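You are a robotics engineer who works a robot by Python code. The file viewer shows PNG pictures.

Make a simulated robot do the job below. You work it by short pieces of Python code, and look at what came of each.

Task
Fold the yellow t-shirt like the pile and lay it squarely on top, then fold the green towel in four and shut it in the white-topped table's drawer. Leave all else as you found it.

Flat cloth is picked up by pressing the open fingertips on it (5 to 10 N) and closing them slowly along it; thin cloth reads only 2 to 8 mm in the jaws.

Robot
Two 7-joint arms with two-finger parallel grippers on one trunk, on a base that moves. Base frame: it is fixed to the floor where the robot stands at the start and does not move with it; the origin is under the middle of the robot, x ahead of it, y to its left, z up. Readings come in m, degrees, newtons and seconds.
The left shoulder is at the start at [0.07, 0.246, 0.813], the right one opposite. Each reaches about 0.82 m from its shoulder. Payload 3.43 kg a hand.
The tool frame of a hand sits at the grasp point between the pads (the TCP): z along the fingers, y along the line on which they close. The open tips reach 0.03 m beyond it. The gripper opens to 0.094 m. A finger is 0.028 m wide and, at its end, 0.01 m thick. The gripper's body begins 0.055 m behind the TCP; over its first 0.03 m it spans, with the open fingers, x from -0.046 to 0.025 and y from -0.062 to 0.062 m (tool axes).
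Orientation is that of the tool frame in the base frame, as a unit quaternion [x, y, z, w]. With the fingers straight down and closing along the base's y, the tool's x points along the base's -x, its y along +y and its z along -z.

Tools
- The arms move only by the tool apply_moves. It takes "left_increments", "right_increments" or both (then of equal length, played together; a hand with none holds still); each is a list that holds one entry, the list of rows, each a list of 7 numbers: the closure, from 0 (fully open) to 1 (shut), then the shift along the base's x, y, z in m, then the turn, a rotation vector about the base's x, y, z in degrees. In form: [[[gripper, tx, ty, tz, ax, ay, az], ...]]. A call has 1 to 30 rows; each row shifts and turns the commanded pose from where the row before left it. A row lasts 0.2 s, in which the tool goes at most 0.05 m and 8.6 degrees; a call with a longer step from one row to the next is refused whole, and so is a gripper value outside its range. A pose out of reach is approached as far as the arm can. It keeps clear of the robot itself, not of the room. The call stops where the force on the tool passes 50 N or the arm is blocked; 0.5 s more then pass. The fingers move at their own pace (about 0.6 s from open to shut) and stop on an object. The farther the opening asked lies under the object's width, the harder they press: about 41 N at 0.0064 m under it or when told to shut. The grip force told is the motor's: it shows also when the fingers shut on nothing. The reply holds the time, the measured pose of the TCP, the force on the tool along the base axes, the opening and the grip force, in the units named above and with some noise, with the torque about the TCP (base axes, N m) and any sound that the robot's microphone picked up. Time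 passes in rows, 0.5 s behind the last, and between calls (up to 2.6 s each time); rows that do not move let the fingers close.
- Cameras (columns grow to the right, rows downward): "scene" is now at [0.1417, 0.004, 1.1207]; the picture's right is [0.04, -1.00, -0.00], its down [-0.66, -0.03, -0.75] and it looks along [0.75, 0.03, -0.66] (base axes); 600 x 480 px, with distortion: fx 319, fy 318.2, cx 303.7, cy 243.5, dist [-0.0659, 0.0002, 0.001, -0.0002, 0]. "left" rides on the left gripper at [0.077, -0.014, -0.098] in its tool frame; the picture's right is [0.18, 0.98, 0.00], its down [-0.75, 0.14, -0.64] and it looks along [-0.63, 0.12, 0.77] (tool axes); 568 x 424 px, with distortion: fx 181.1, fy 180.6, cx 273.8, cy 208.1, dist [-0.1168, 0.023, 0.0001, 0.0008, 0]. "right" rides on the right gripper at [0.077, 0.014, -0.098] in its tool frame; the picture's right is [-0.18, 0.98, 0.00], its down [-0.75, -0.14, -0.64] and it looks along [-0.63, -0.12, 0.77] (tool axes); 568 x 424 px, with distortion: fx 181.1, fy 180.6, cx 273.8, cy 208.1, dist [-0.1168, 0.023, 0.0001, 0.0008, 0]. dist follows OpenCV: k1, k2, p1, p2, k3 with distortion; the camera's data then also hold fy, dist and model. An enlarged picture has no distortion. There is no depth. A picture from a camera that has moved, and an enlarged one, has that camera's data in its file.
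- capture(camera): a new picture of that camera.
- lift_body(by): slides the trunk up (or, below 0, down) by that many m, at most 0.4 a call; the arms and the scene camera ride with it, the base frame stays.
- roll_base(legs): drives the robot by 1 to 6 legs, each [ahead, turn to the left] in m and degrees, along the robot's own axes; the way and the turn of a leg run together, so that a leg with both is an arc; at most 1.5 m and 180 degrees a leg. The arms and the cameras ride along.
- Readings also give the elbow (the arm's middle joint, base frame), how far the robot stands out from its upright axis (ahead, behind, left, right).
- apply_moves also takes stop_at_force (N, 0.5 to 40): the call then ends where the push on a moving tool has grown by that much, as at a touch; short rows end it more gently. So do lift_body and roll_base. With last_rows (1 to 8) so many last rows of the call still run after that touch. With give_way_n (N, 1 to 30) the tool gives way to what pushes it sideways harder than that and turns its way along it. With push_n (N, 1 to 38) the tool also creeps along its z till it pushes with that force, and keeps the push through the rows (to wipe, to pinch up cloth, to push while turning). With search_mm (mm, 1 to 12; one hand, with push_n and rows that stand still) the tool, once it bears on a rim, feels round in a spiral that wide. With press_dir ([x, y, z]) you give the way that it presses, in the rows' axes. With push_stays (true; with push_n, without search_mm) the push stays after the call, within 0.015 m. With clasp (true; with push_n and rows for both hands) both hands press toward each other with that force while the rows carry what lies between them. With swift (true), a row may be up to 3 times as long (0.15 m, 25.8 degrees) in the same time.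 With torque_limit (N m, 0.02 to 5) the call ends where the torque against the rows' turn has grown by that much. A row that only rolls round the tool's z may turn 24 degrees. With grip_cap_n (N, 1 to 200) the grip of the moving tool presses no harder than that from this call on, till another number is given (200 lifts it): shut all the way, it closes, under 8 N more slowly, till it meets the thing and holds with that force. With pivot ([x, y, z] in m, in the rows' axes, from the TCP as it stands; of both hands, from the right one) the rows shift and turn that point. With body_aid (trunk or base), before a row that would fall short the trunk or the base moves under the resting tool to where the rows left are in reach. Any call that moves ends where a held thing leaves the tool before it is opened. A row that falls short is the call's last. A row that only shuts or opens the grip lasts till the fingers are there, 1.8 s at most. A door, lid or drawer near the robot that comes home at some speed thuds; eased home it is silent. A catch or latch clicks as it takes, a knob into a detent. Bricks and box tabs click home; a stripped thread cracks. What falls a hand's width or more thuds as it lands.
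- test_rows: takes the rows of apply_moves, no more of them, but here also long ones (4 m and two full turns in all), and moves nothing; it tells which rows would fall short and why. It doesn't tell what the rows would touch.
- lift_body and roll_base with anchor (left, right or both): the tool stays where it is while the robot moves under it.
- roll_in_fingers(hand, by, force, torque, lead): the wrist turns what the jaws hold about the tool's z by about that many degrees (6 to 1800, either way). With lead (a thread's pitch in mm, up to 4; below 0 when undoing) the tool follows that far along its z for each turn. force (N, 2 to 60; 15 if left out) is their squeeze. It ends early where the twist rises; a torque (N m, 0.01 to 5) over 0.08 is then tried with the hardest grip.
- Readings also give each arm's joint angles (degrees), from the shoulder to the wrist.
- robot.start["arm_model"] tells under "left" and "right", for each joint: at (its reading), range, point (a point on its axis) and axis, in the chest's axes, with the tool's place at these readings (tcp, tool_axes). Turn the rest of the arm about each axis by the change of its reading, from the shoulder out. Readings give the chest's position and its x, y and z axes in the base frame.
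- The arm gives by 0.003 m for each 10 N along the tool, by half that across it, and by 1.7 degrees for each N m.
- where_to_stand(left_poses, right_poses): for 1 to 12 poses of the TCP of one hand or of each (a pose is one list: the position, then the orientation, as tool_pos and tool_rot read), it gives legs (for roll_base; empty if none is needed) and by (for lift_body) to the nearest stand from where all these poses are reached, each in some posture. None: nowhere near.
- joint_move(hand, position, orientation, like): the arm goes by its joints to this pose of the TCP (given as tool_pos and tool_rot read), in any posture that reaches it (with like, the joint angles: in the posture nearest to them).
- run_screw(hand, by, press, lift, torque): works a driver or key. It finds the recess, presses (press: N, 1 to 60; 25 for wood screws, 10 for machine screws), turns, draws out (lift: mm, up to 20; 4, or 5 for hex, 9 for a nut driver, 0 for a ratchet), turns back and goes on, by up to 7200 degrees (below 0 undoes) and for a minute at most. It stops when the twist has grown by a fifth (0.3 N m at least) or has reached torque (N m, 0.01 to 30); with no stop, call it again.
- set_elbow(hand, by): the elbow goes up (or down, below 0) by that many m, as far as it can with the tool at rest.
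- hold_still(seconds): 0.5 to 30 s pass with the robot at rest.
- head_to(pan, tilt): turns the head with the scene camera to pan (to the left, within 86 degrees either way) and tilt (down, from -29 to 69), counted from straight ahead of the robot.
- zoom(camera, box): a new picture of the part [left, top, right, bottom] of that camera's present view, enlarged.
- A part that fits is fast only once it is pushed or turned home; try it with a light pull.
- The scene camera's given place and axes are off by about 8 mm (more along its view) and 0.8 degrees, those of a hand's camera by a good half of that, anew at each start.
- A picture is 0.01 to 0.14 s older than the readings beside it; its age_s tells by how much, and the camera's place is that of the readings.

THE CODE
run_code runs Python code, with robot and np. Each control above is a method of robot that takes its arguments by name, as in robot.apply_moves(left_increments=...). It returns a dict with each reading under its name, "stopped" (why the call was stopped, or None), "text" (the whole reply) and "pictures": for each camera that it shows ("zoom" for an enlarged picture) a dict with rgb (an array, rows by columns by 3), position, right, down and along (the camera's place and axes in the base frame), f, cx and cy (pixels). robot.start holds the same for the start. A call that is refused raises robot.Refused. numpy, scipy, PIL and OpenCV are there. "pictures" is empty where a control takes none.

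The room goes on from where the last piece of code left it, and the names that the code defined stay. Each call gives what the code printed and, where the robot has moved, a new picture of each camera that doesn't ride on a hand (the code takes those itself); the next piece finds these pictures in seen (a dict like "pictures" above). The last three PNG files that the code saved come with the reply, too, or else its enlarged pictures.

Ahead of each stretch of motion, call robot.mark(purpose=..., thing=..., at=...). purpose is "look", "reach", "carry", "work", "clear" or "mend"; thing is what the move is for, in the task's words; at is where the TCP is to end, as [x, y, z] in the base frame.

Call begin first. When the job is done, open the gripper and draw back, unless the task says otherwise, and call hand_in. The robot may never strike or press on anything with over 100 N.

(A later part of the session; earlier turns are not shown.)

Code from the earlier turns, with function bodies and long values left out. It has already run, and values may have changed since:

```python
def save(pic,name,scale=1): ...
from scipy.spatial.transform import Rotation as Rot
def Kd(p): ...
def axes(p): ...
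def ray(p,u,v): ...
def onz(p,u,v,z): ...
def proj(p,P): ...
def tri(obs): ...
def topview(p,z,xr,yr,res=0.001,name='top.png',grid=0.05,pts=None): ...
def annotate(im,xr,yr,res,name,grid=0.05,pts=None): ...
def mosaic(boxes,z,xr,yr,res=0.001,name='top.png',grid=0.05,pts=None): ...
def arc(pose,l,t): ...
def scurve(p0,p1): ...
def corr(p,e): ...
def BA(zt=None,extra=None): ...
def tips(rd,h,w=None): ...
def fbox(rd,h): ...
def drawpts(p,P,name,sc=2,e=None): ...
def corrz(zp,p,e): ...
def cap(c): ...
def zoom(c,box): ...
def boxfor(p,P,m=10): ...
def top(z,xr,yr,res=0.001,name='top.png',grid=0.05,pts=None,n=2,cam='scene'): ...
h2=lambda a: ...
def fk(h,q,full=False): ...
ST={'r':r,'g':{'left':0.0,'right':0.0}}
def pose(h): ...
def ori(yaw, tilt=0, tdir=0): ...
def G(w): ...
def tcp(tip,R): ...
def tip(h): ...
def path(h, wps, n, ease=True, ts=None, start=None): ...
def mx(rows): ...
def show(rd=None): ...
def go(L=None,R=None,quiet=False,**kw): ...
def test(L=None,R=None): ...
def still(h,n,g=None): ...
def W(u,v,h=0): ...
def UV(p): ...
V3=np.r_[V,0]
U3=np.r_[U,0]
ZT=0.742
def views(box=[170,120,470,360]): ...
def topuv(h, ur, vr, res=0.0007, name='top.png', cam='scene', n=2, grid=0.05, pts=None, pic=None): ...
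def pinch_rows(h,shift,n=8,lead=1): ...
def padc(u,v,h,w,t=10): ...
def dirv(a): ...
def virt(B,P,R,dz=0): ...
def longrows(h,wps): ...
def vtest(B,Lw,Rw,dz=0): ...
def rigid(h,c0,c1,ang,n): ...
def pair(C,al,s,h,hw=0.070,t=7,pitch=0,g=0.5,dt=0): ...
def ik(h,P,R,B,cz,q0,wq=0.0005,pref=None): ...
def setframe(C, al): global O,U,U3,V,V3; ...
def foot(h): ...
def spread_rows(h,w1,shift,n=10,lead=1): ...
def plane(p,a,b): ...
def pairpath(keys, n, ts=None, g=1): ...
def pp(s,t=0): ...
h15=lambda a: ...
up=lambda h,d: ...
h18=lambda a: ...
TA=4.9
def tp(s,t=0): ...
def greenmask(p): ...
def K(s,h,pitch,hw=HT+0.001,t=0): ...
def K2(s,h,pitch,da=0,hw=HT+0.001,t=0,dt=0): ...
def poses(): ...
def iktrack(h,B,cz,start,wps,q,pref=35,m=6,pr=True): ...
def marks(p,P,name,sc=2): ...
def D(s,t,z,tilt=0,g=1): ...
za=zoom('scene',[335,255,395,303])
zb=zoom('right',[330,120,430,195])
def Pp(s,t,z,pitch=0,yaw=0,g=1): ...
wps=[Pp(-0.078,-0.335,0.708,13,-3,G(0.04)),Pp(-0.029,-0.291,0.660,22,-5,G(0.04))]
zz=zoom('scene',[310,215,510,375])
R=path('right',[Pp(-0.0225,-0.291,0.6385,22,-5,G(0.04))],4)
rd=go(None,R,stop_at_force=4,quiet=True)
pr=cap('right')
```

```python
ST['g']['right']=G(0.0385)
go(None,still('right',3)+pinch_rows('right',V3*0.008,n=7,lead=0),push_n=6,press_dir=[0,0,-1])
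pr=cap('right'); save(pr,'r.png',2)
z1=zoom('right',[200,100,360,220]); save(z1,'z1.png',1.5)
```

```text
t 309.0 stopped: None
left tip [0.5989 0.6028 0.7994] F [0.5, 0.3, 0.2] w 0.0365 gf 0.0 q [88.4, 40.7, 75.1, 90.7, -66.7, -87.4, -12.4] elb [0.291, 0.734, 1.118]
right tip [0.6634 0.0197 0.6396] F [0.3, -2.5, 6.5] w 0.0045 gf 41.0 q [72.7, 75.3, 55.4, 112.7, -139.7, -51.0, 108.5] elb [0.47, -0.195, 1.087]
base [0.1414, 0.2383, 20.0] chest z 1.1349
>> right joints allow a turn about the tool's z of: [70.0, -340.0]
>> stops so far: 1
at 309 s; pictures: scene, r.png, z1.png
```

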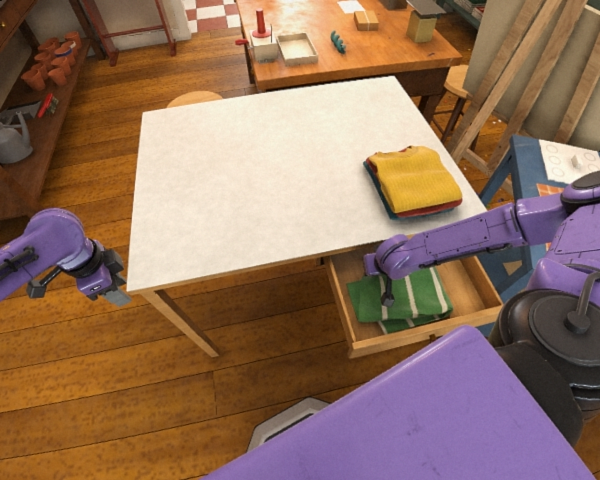

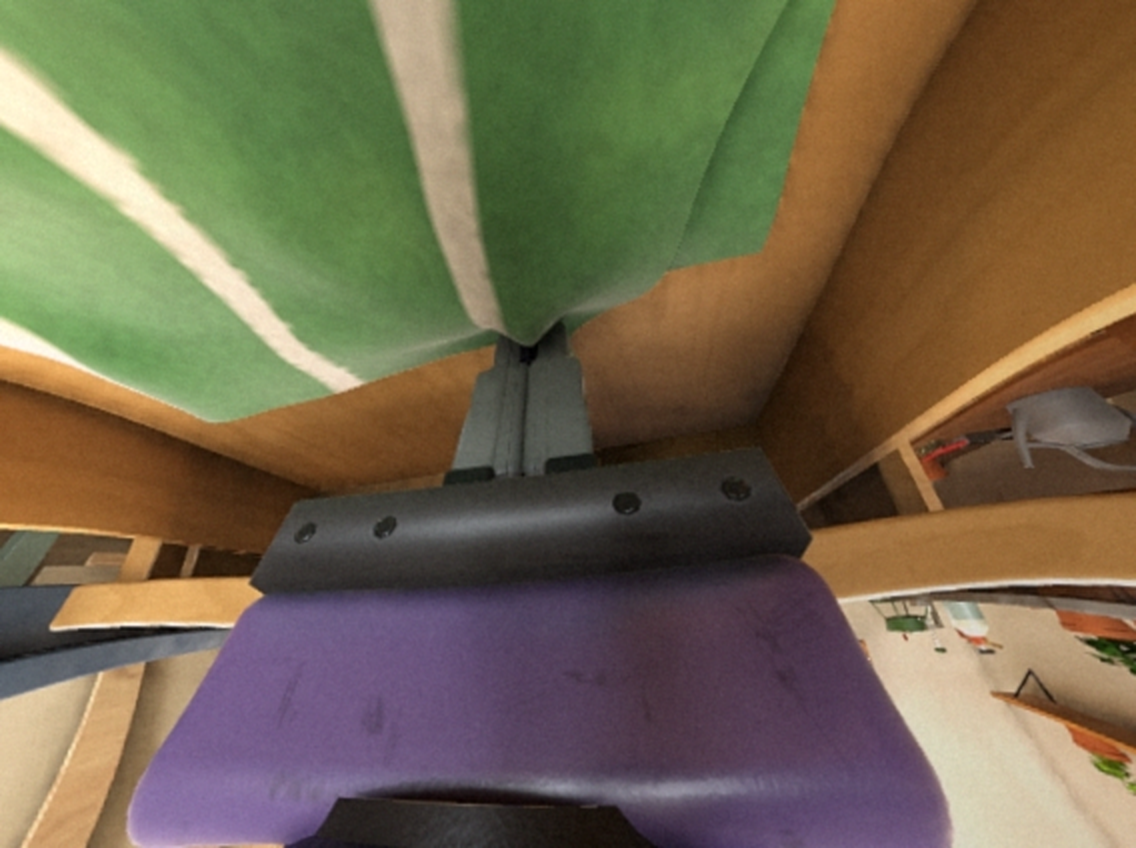

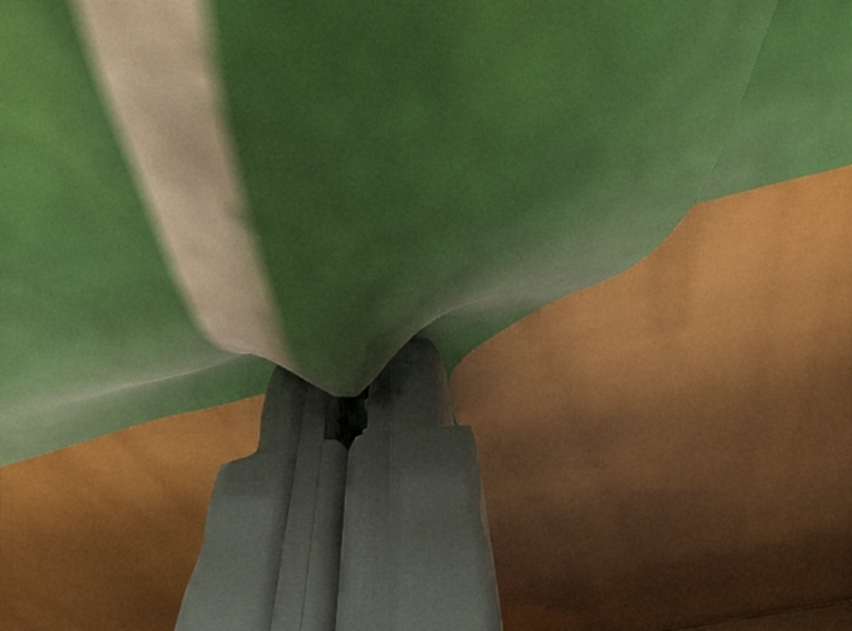

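```python
wps=[Pp(-0.036,-0.279,0.675,18,0),Pp(-0.085,-0.262,0.705,10,12)]
R=path('right',wps,9); test(None,R)
robot.mark(purpose='mend',thing='green towel',at=[float(x) for x in tcp(*Pp(-0.052,-0.261,0.648,10,14)[:2])])
go(None,R)
pr=cap('right'); save(pr,'r.png',2)
zz=zoom('scene',[310,215,510,375]); save(zz,'s.png',2)
topuv(0.642-ZT,(-0.25,0.03),(-0.52,-0.12),0.0005,'top.png',cam='right',pic=pr)
```

```text
R (np.float64(0.0155), np.float64(2.98))
every row is in reach
t 311.3 stopped: None
left tip [0.5994 0.6027 0.7991] F [0.4, 0.5, 0.4] w 0.0365 gf 0.0 q [88.4, 40.7, 75.1, 90.7, -66.7, -87.4, -12.4] elb [0.291, 0.734, 1.118]
right tip [0.5989 0.0379 0.7026] F [0.3, 0.1, 0.1] w 0.0045 gf 40.6 q [83.9, 87.7, 53.9, 127.7, -113.7, -60.4, 74.1] elb [0.424, -0.227, 1.111]
base [0.1414, 0.2383, 20.0] chest z 1.1349
>> right joints allow a turn about the tool's z of: [100.0, -240.0]
>> stops so far: 1
at 311 s; pictures: scene, r.png, s.png, top.png
```

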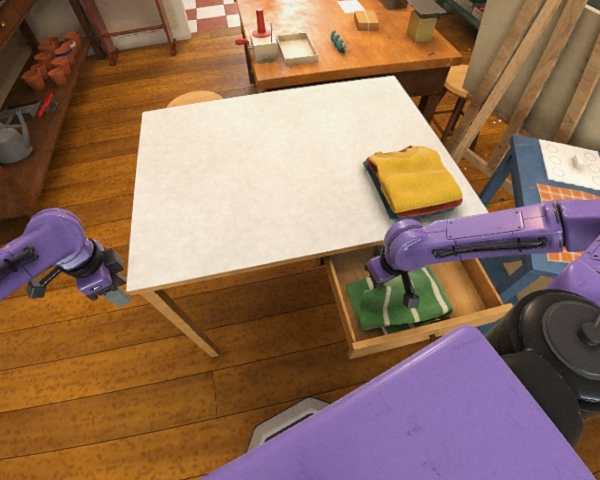

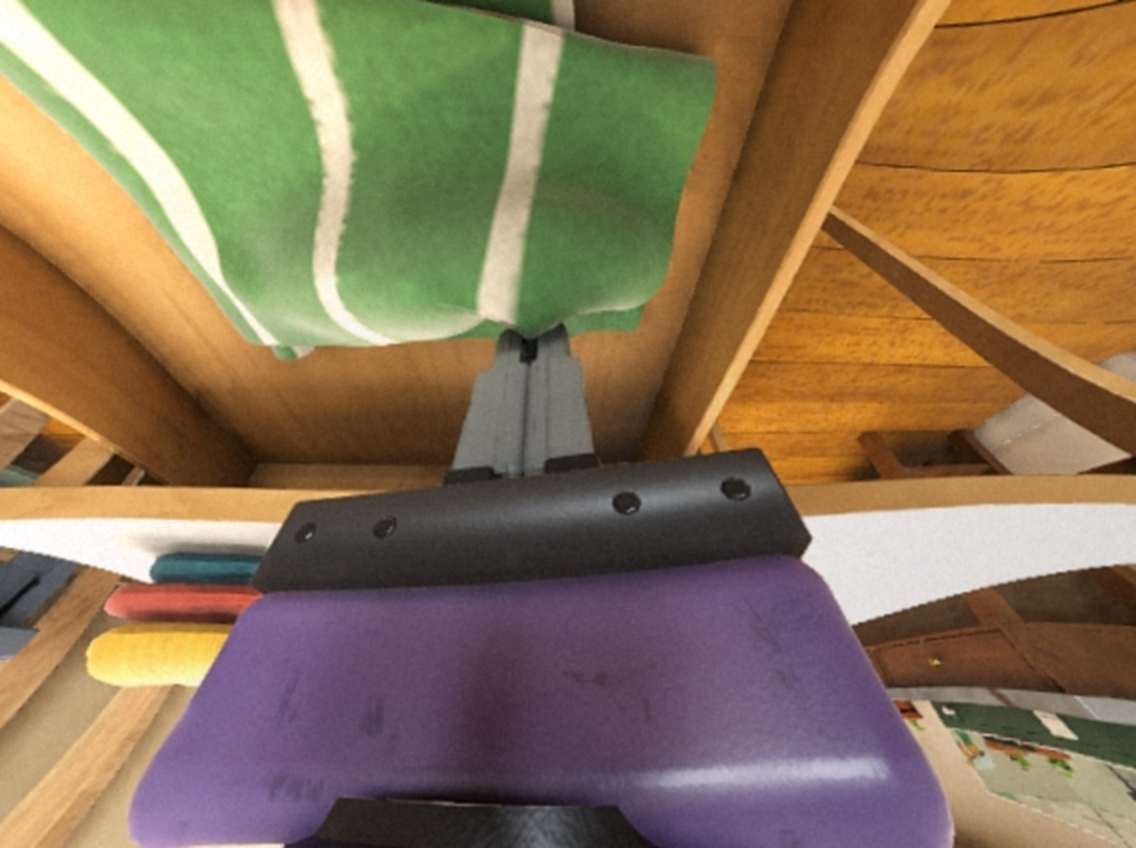

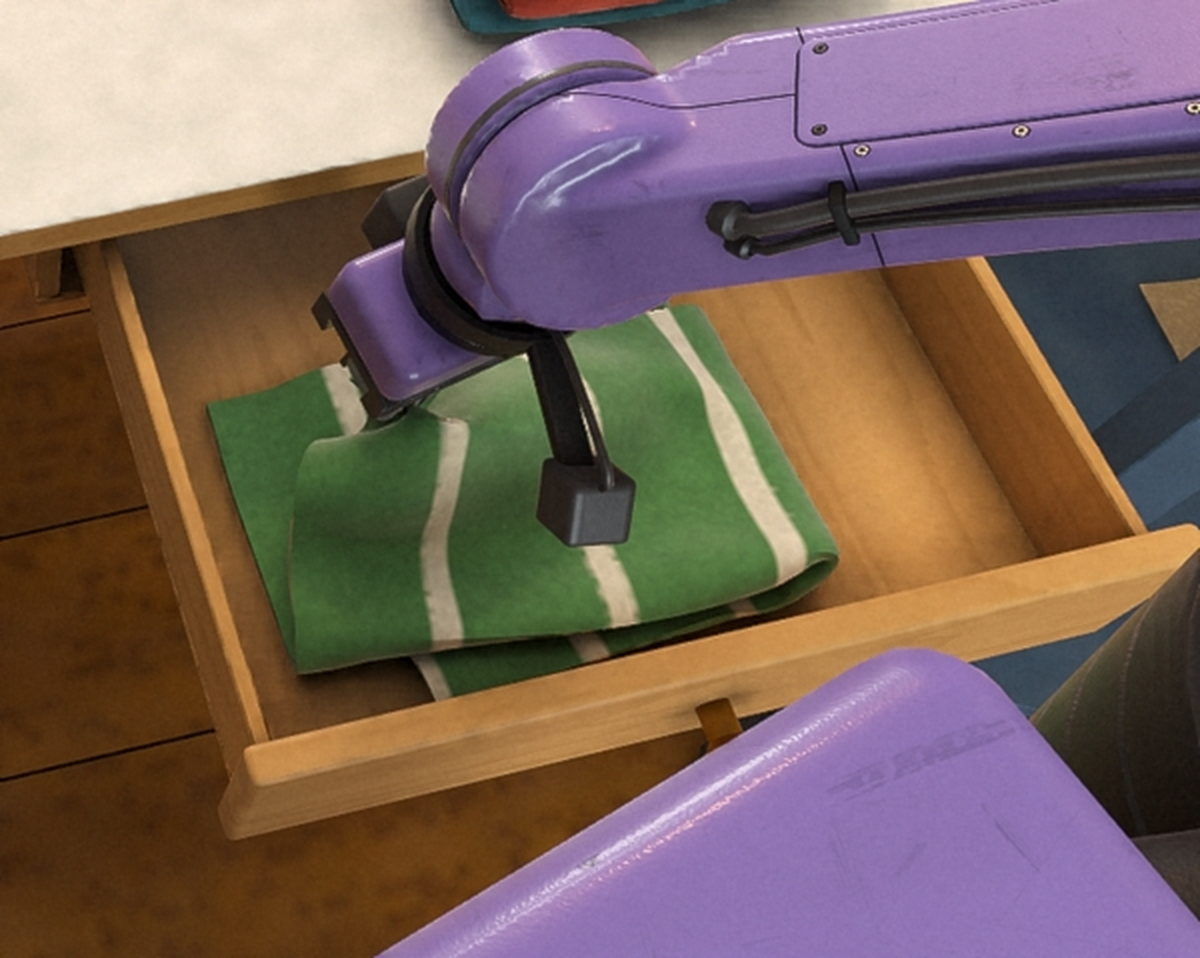

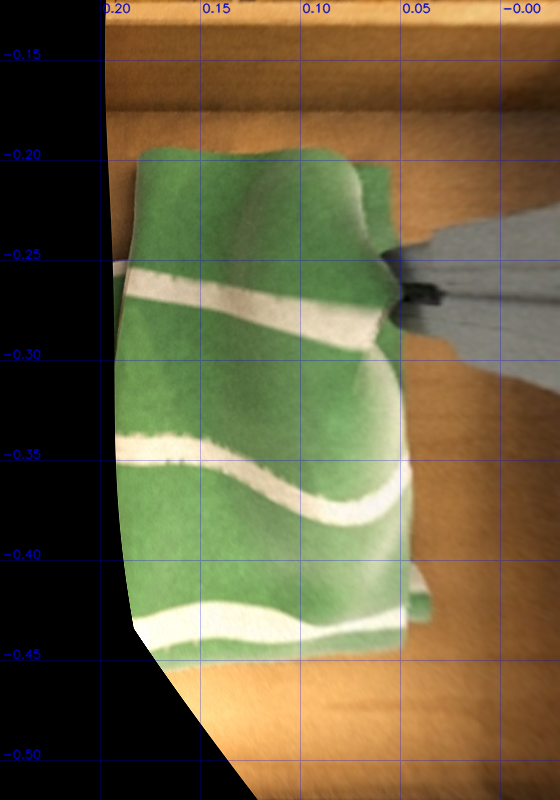

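```python
print(UV(onz(zz,322/2,368/2,0.641)),UV(onz(zz,207/2,404/2,0.636)))
def Pr(s,t,z,pitch=0,yaw=0,roll=0,g=1): return (np.r_[tp(s,t),z],Rot.from_rotvec(dirv(TA+yaw)*np.radians(roll))*ori(TA+yaw,pitch,TA+yaw),g)
wps=[Pr(-0.057,-0.260,0.680,11,13,-3),Pr(-0.050,-0.260,0.648,12,13,-6)]
R=path('right',wps,7); test(None,R)
go(None,R,stop_at_force=5)
ST['g']['right']=G(0.0045)
go(None,still('right',1)+spread_rows('right',0.038,dirv(TA+13+90)*0.0165,n=7),push_n=3,press_dir=[0,0,-1])
pr=cap('right'); save(pr,'r.png',2)
zz=zoom('scene',[310,215,510,375]); save(zz,'s.png',2)
```

```text
[-0.0486 -0.2575] [-0.052  -0.2016]
R (np.float64(0.0128), np.float64(1.16))
every row is in reach
t 314.8 stopped: stopped in row 7 (right hand): the force on the tool changed by as much as was asked; the commanded pose now lies on the row's line, as far along as the tool got
left tip [0.5991 0.6024 0.7991] F [-0.1, 0.4, 0.5] w 0.0365 gf 0.1 q [88.4, 40.7, 75.1, 90.8, -66.7, -87.4, -12.3] elb [0.291, 0.734, 1.118]
right tip [0.6338 0.0424 0.655 ] F [0.3, 0.3, 1.3] w 0.0045 gf 41.0 q [80.2, 74.1, 52.0, 116.5, -121.5, -57.0, 82.4] elb [0.478, -0.19, 1.097]
base [0.1414, 0.2383, 20.0] chest z 1.1348
>> right joints allow a turn about the tool's z of: [90.0, -330.0]
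>> stops so far: 1
>> stopped in row 7 (right hand): the force on the tool changed by as much as was asked; the commanded pose now lies on the row's line, as far along as the tool got
t 317.0 stopped: None
left tip [0.599  0.6025 0.799 ] F [-0.1, 0.6, 0.2] w 0.0365 gf 0.1 q [88.4, 40.7, 75.1, 90.9, -66.7, -87.4, -12.3] elb [0.291, 0.734, 1.118]
right tip [0.6292 0.0568 0.6508] F [-0.2, -0.5, 0.8] w 0.038 gf 0.0 q [79.4, 71.1, 51.9, 116.6, -122.7, -58.3, 86.4] elb [0.489, -0.18, 1.093]
base [0.1414, 0.2383, 20.0] chest z 1.1349
>> right joints allow a turn about the tool's z of: [90.0, -330.0]
>> stops so far: 1
at 317 s; pictures: scene, r.png, s.png
```

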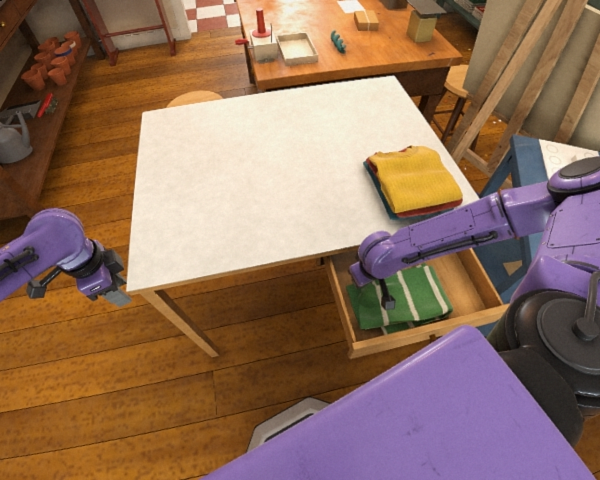

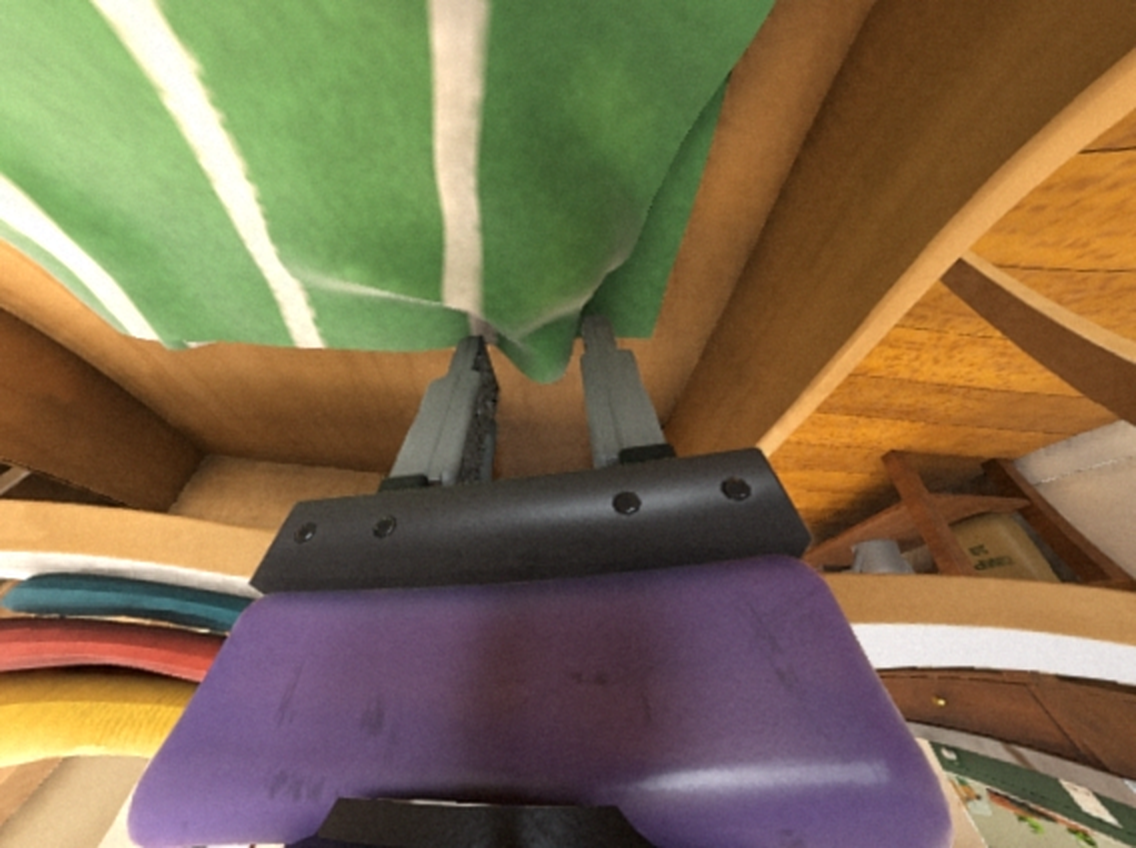

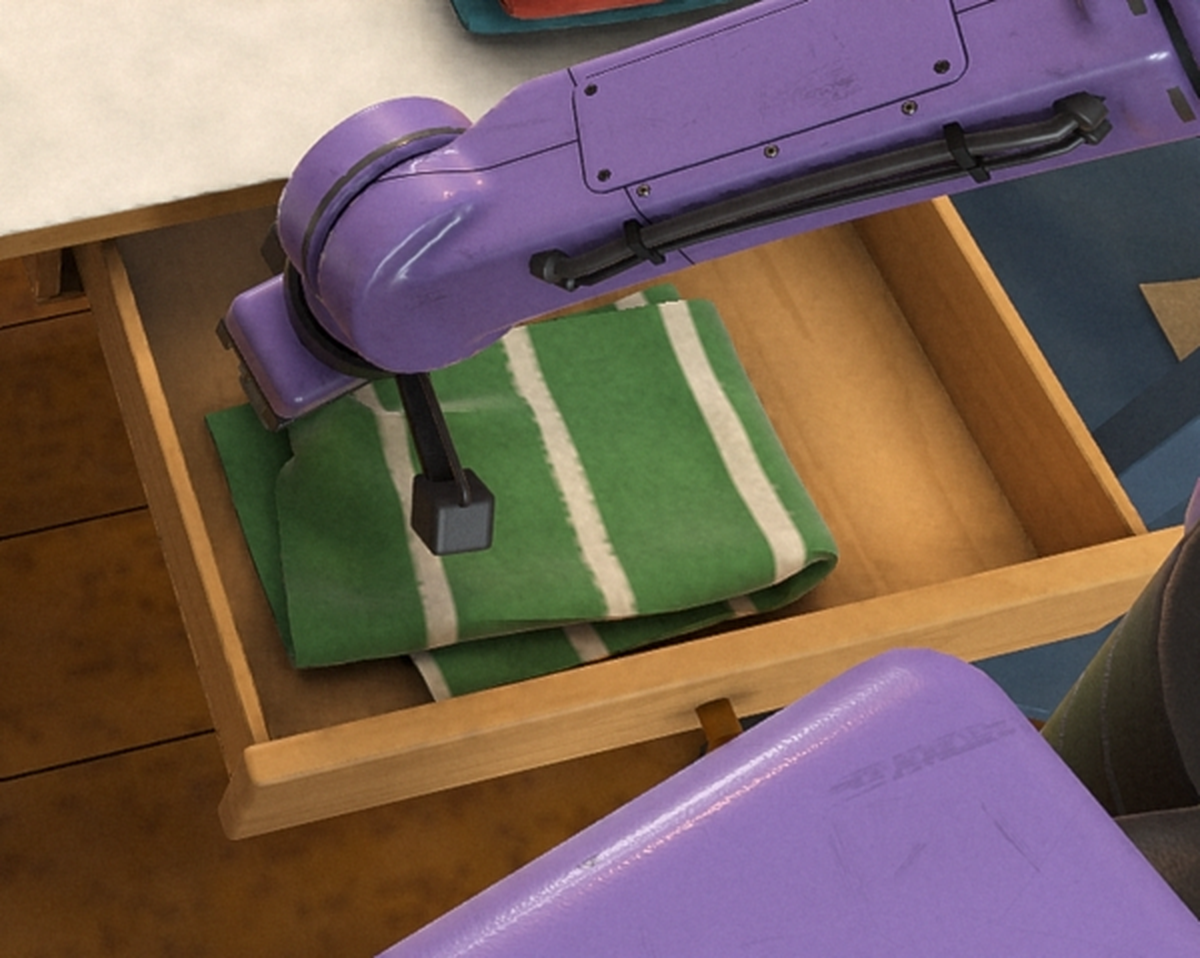

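```python
z1=zoom('right',[225,110,345,200]); save(z1,'z1.png',2)
z2=zoom('scene',[335,268,395,330]); save(z2,'z2.png',1.5)
topuv(0.642-ZT,(-0.2,0.0),(-0.36,-0.16),0.0003,'top.png',cam='right',pic=zoom('right',[140,0,420,210]),grid=0.02)
```

```text
at 317 s; pictures: z1.png, z2.png, top.png
```

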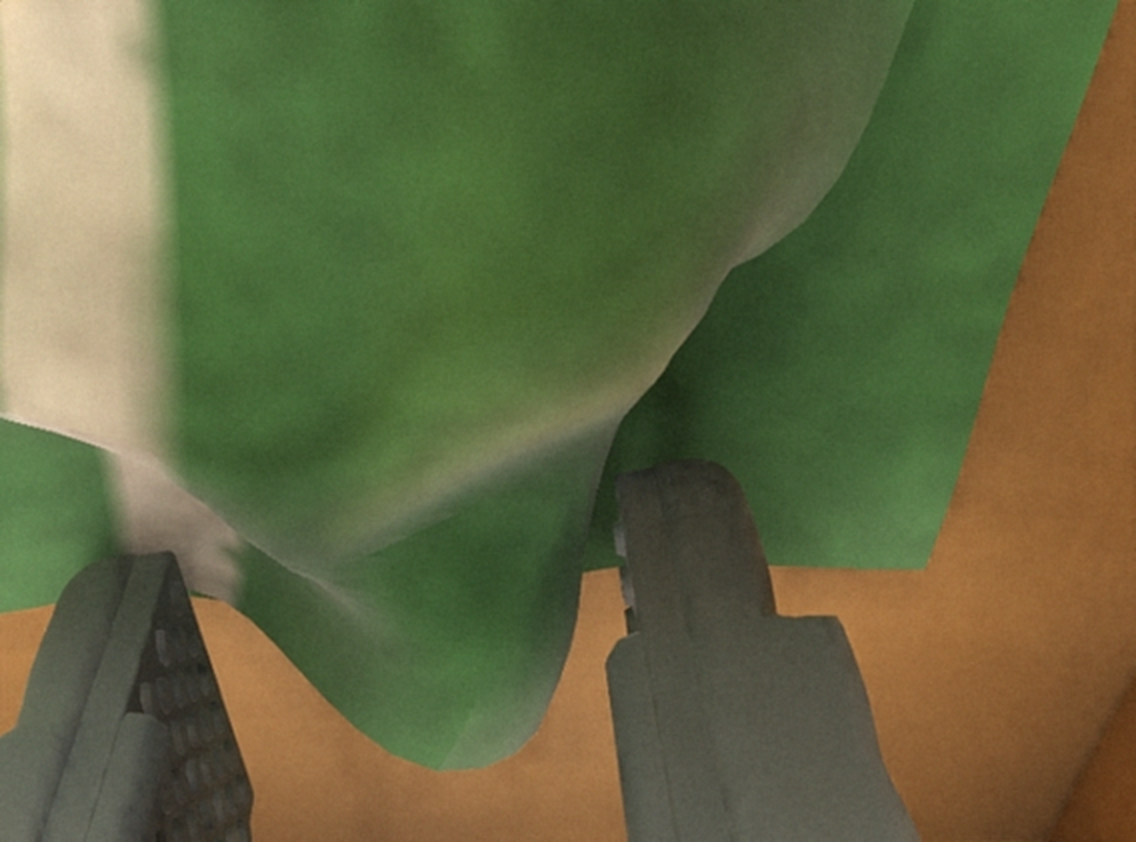

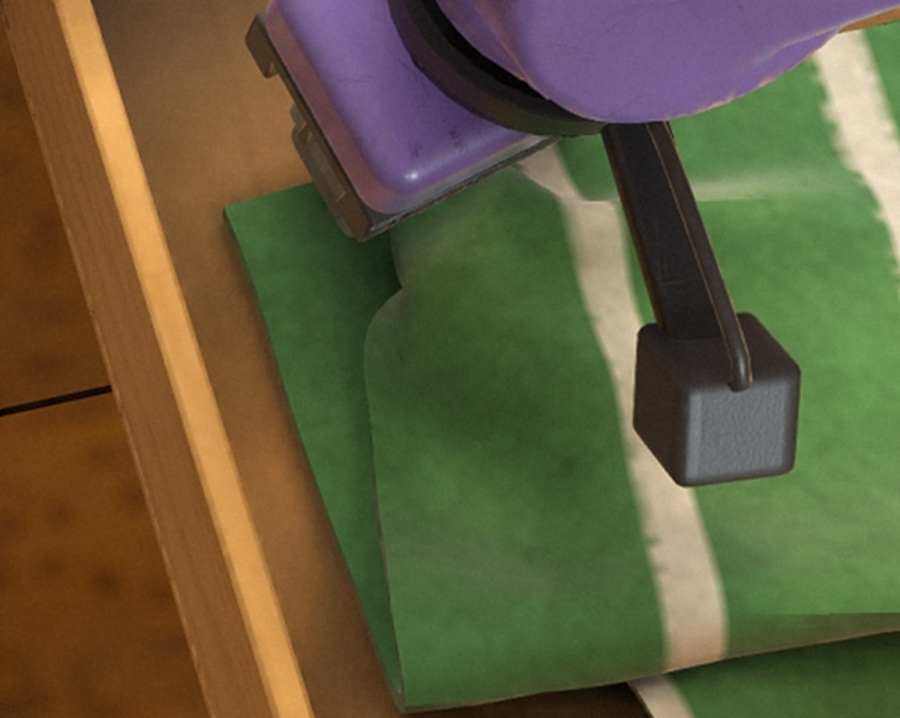

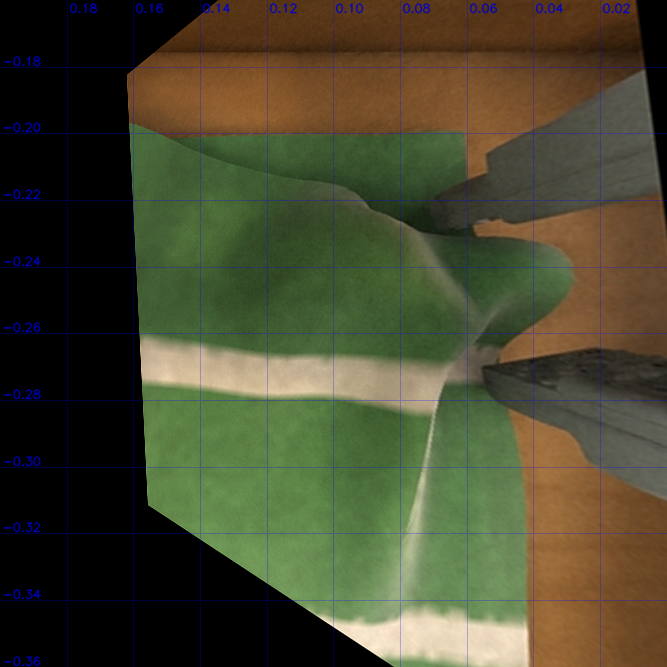

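```python
def Pj(s,t,z,yaw=90,g=1,roll=0): return (np.r_[tp(s,t),z],Rot.from_rotvec(U3*np.radians(roll))*ori(TA+yaw),g)
wps=[Pr(-0.060,-0.244,0.683,10,18,-4,G(0.042)),Pr(-0.095,-0.236,0.695,4,55,0,G(0.05)),Pj(-0.122,-0.232,0.682,90,G(0.052))]
R=path('right',wps,14,ts=[3,8,13]); test(None,R)
robot.mark(purpose='mend',thing='green towel',at=[float(x) for x in tcp(*Pj(-0.122,-0.232,0.638)[:2])])
go(None,R)
pr=cap('right'); save(pr,'r.png',2)
zz=zoom('scene',[310,215,510,375]); save(zz,'s.png',2)
topuv(0.640-ZT,(-0.24,0.0),(-0.40,-0.16),0.0003,'top.png',cam='right',pic=pr,grid=0.02)
```

```text
R (np.float64(0.0123), np.float64(8.54))
every row is in reach
t 320.3 stopped: None
left tip [0.599  0.6025 0.799 ] F [0.0, 0.4, 0.4] w 0.0365 gf 0.2 q [88.4, 40.7, 75.1, 90.9, -66.7, -87.4, -12.3] elb [0.291, 0.734, 1.118]
right tip [0.5601 0.064  0.6813] F [0.7, 0.5, 0.4] w 0.0509 gf 0.1 q [87.8, 76.5, 46.8, 125.3, -104.3, -63.7, 1.8] elb [0.4709, -0.197, 1.108]
base [0.1414, 0.2383, 20.0] chest z 1.1347
>> right joints allow a turn about the tool's z of: [170.0, -170.0]
>> stops so far: 1
at 320 s; pictures: scene, r.png, s.png, top.png
```

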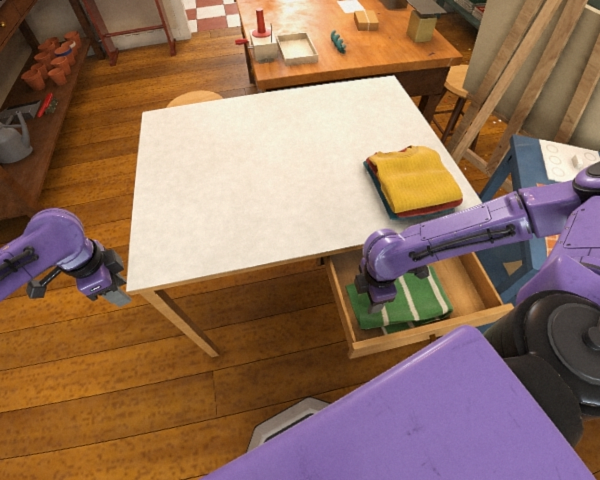

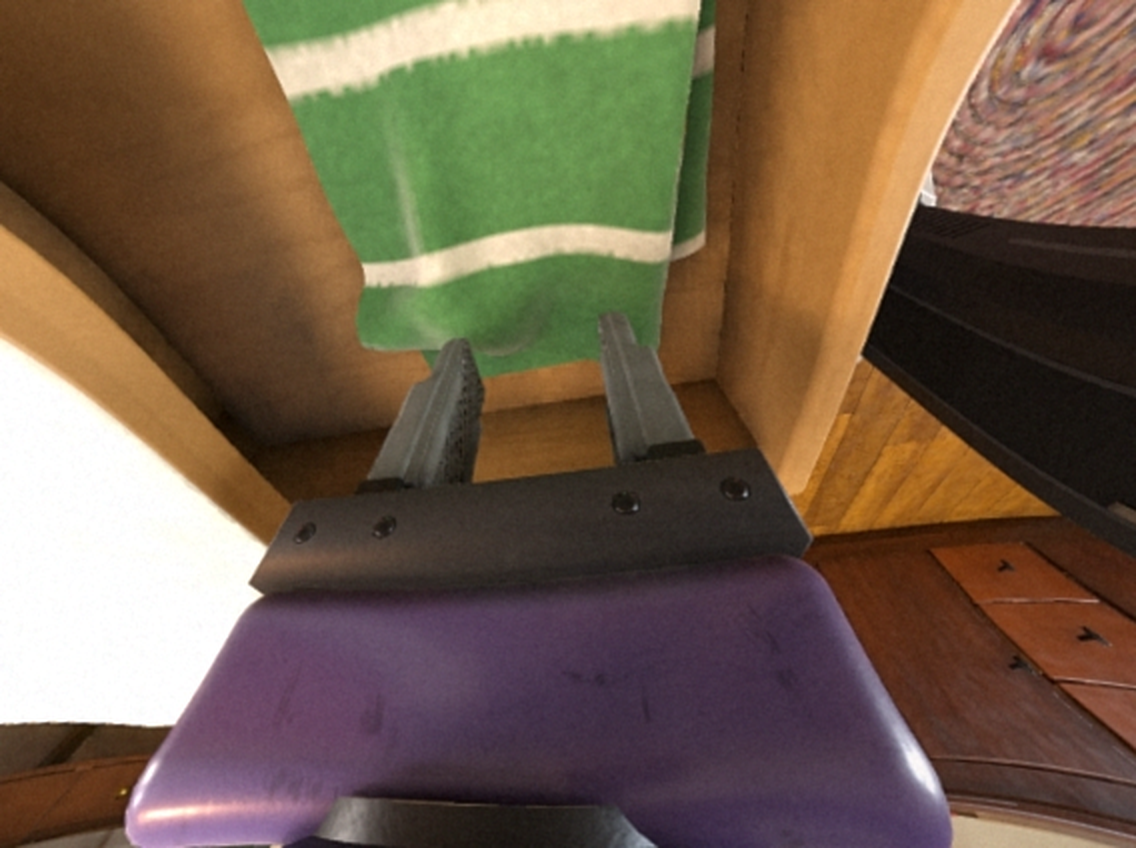

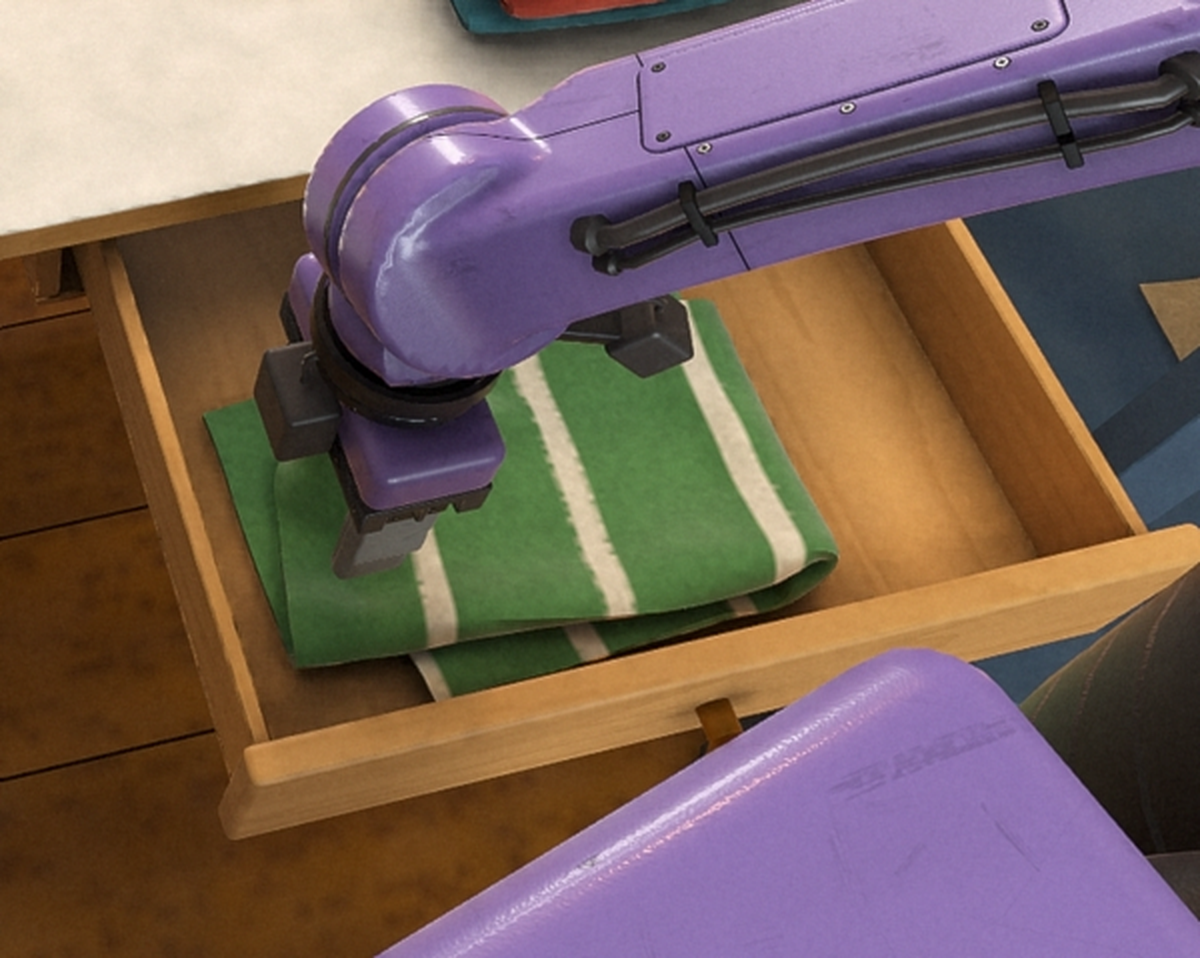

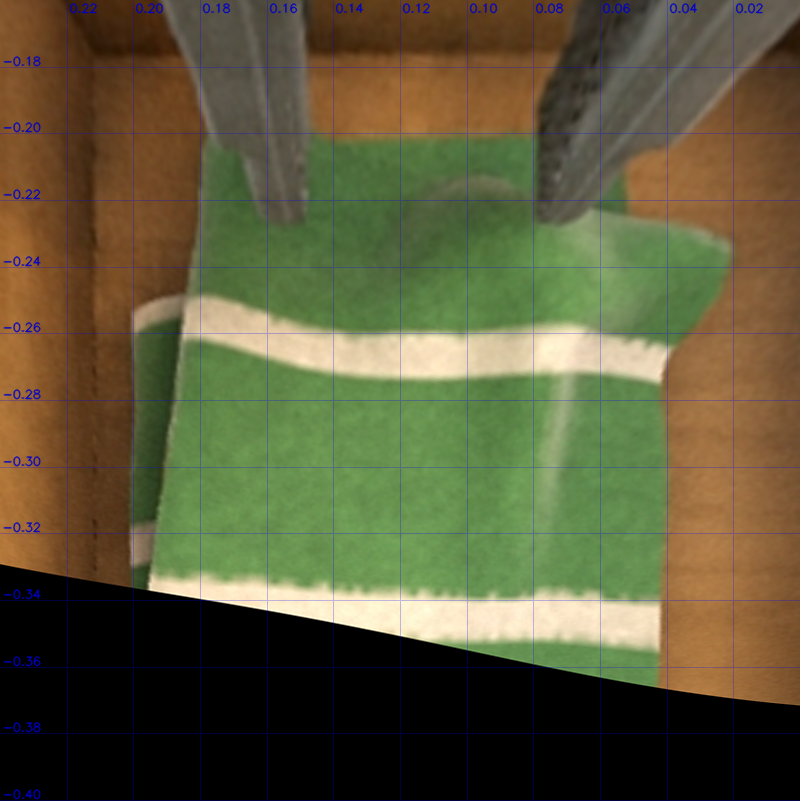

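```python
R=path('right',[Pj(-0.1225,-0.229,0.6395,90,G(0.051))],6)
rd=go(None,R,quiet=True); print(rd['right_wrist_force'],UV(tip('right')),tip('right'))
if abs(rd['right_wrist_force'][2])<12:
    go(None,still('right',4)+pinch_rows('right',-U3*0.020,n=9,lead=0),push_n=7)
pr=cap('right'); save(pr,'r.png',2)
zz=zoom('scene',[310,215,510,375]); save(zz,'s.png',2)
```

```text
[-0.8, -1.1, 7.0] [-0.1221 -0.2295] [0.5599 0.0659 0.642 ]
t 325.4 stopped: None
left tip [0.5988 0.6027 0.7991] F [0.0, 0.6, 0.1] w 0.0365 gf 0.1 q [88.4, 40.7, 75.1, 90.9, -66.7, -87.4, -12.3] elb [0.291, 0.734, 1.118]
right tip [0.5419 0.0654 0.6409] F [3.5, -1.0, 9.1] w 0.0081 gf 20.3 q [82.1, 70.7, 44.4, 121.9, -114.1, -57.1, 8.3] elb [0.49, -0.179, 1.095]
base [0.1414, 0.2383, 20.0] chest z 1.1348
>> right joints allow a turn about the tool's z of: [170.0, -250.0]
>> stops so far: 1
at 325 s; pictures: scene, r.png, s.png
```

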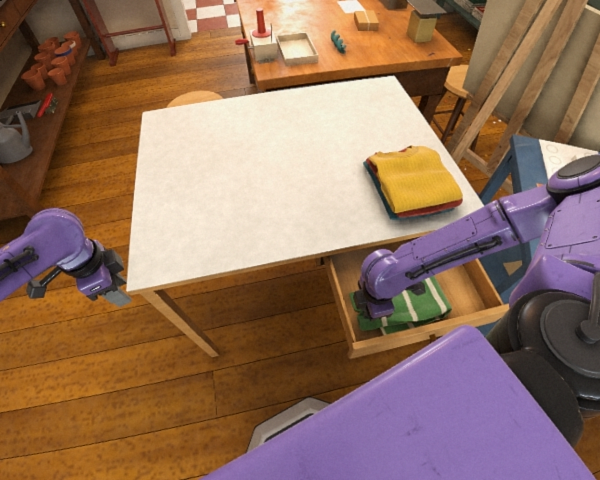

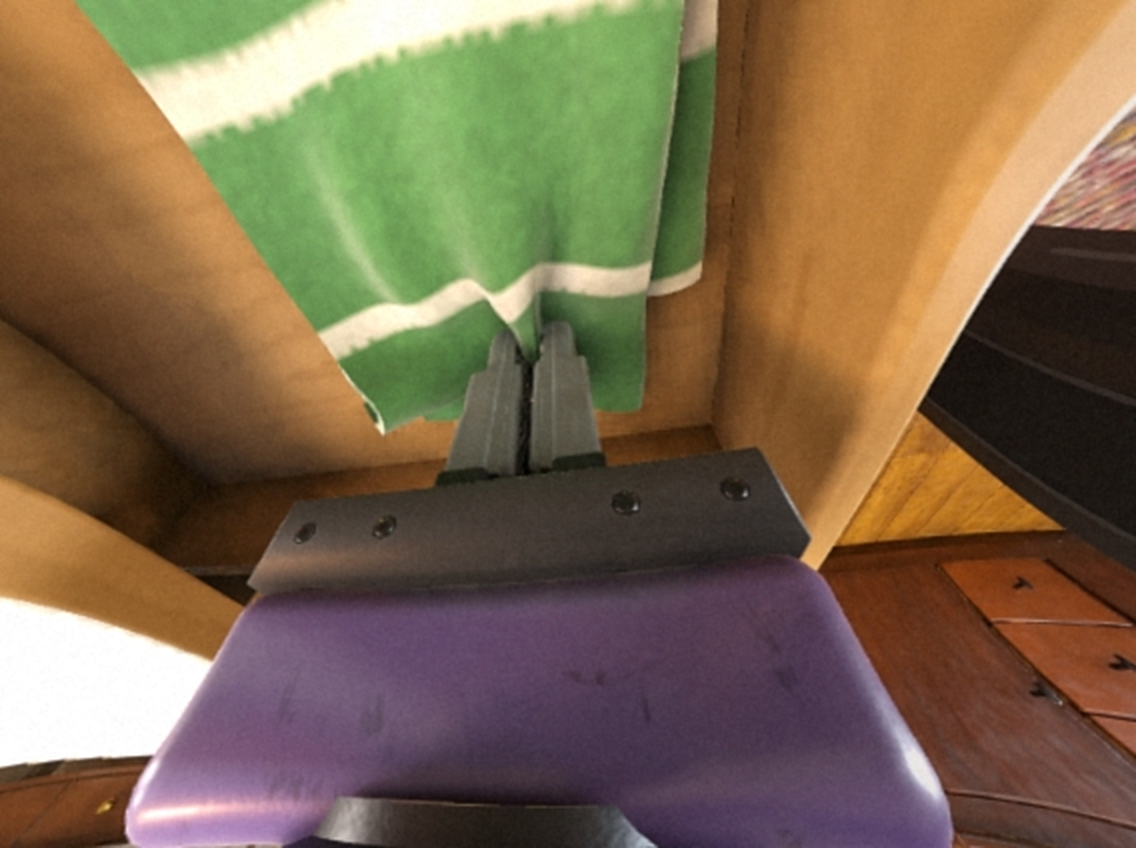

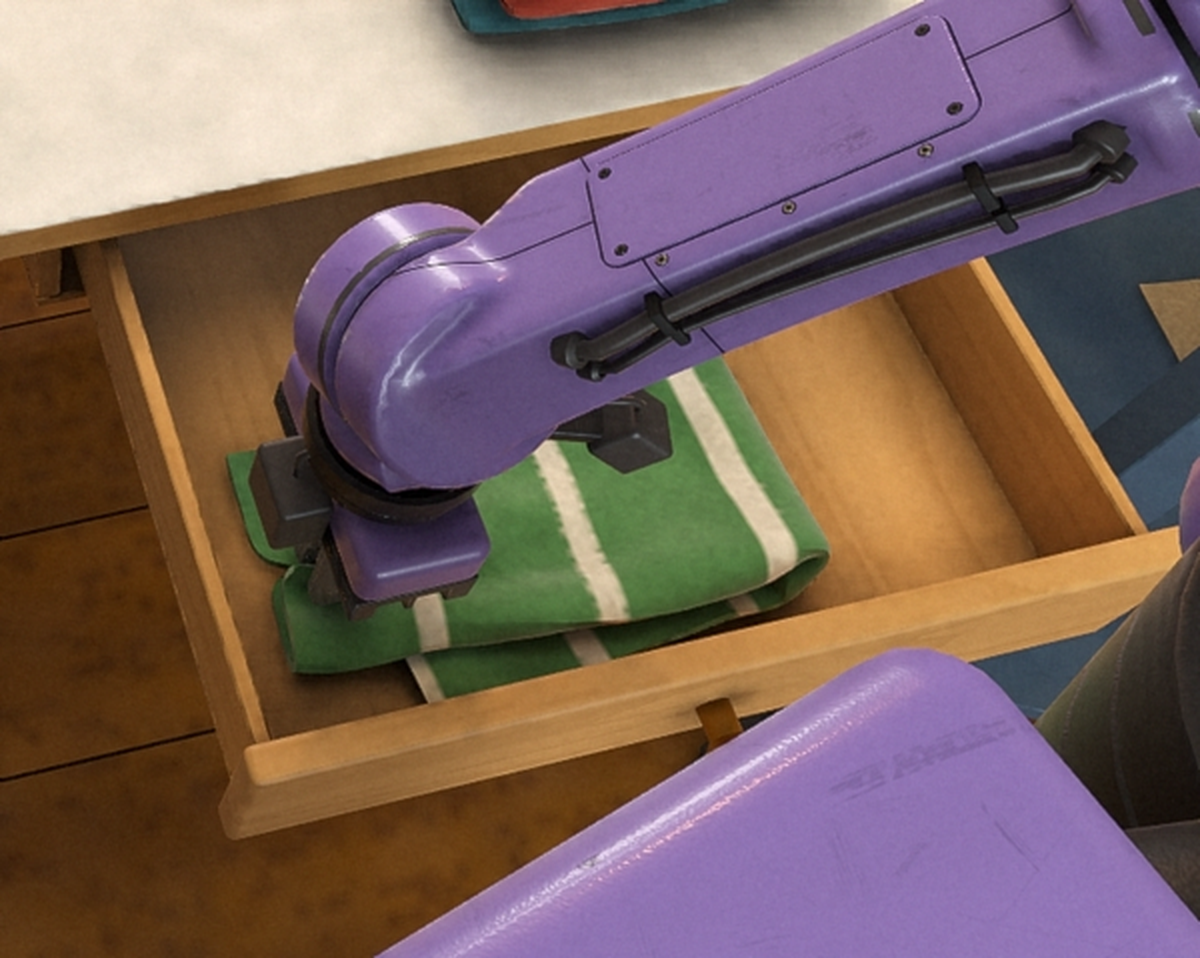

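```python
wps=[Pj(-0.146,-0.243,0.685,90,1,8),Pj(-0.154,-0.285,0.73,90,1,17),Pj(-0.158,-0.335,0.748,90,1,22)]
R=path('right',wps,12); test(None,R)
robot.mark(purpose='mend',thing='green towel',at=[float(x) for x in tcp(*Pj(-0.16,-0.279,0.652)[:2])])
go(None,R)
pr=cap('right'); save(pr,'r.png',2)
zz=zoom('scene',[310,215,510,375]); save(zz,'s.png',2)
topuv(0.640-ZT,(-0.25,0.03),(-0.52,-0.12),0.0005,'top.png',n=2)
```

```text
R (np.float64(0.0188), np.float64(2.97))
every row is in reach
t 328.3 stopped: None
left tip [0.599  0.6025 0.799 ] F [0.2, 0.5, 0.0] w 0.0365 gf 0.2 q [88.4, 40.7, 75.1, 90.8, -66.7, -87.4, -12.3] elb [0.291, 0.734, 1.118]
right tip [ 0.5313 -0.044   0.7459] F [-1.1, 0.6, -0.5] w 0.0077 gf 18.6 q [91.4, 121.9, 54.3, 126.4, -70.9, -65.2, -59.7] elb [0.258, -0.255, 1.111]
base [0.1414, 0.2383, 20.0] chest z 1.1347
>> right joints allow a turn about the tool's z of: [240.0, -120.0]
>> stops so far: 1
at 328 s; pictures: scene, r.png, s.png, top.png
```

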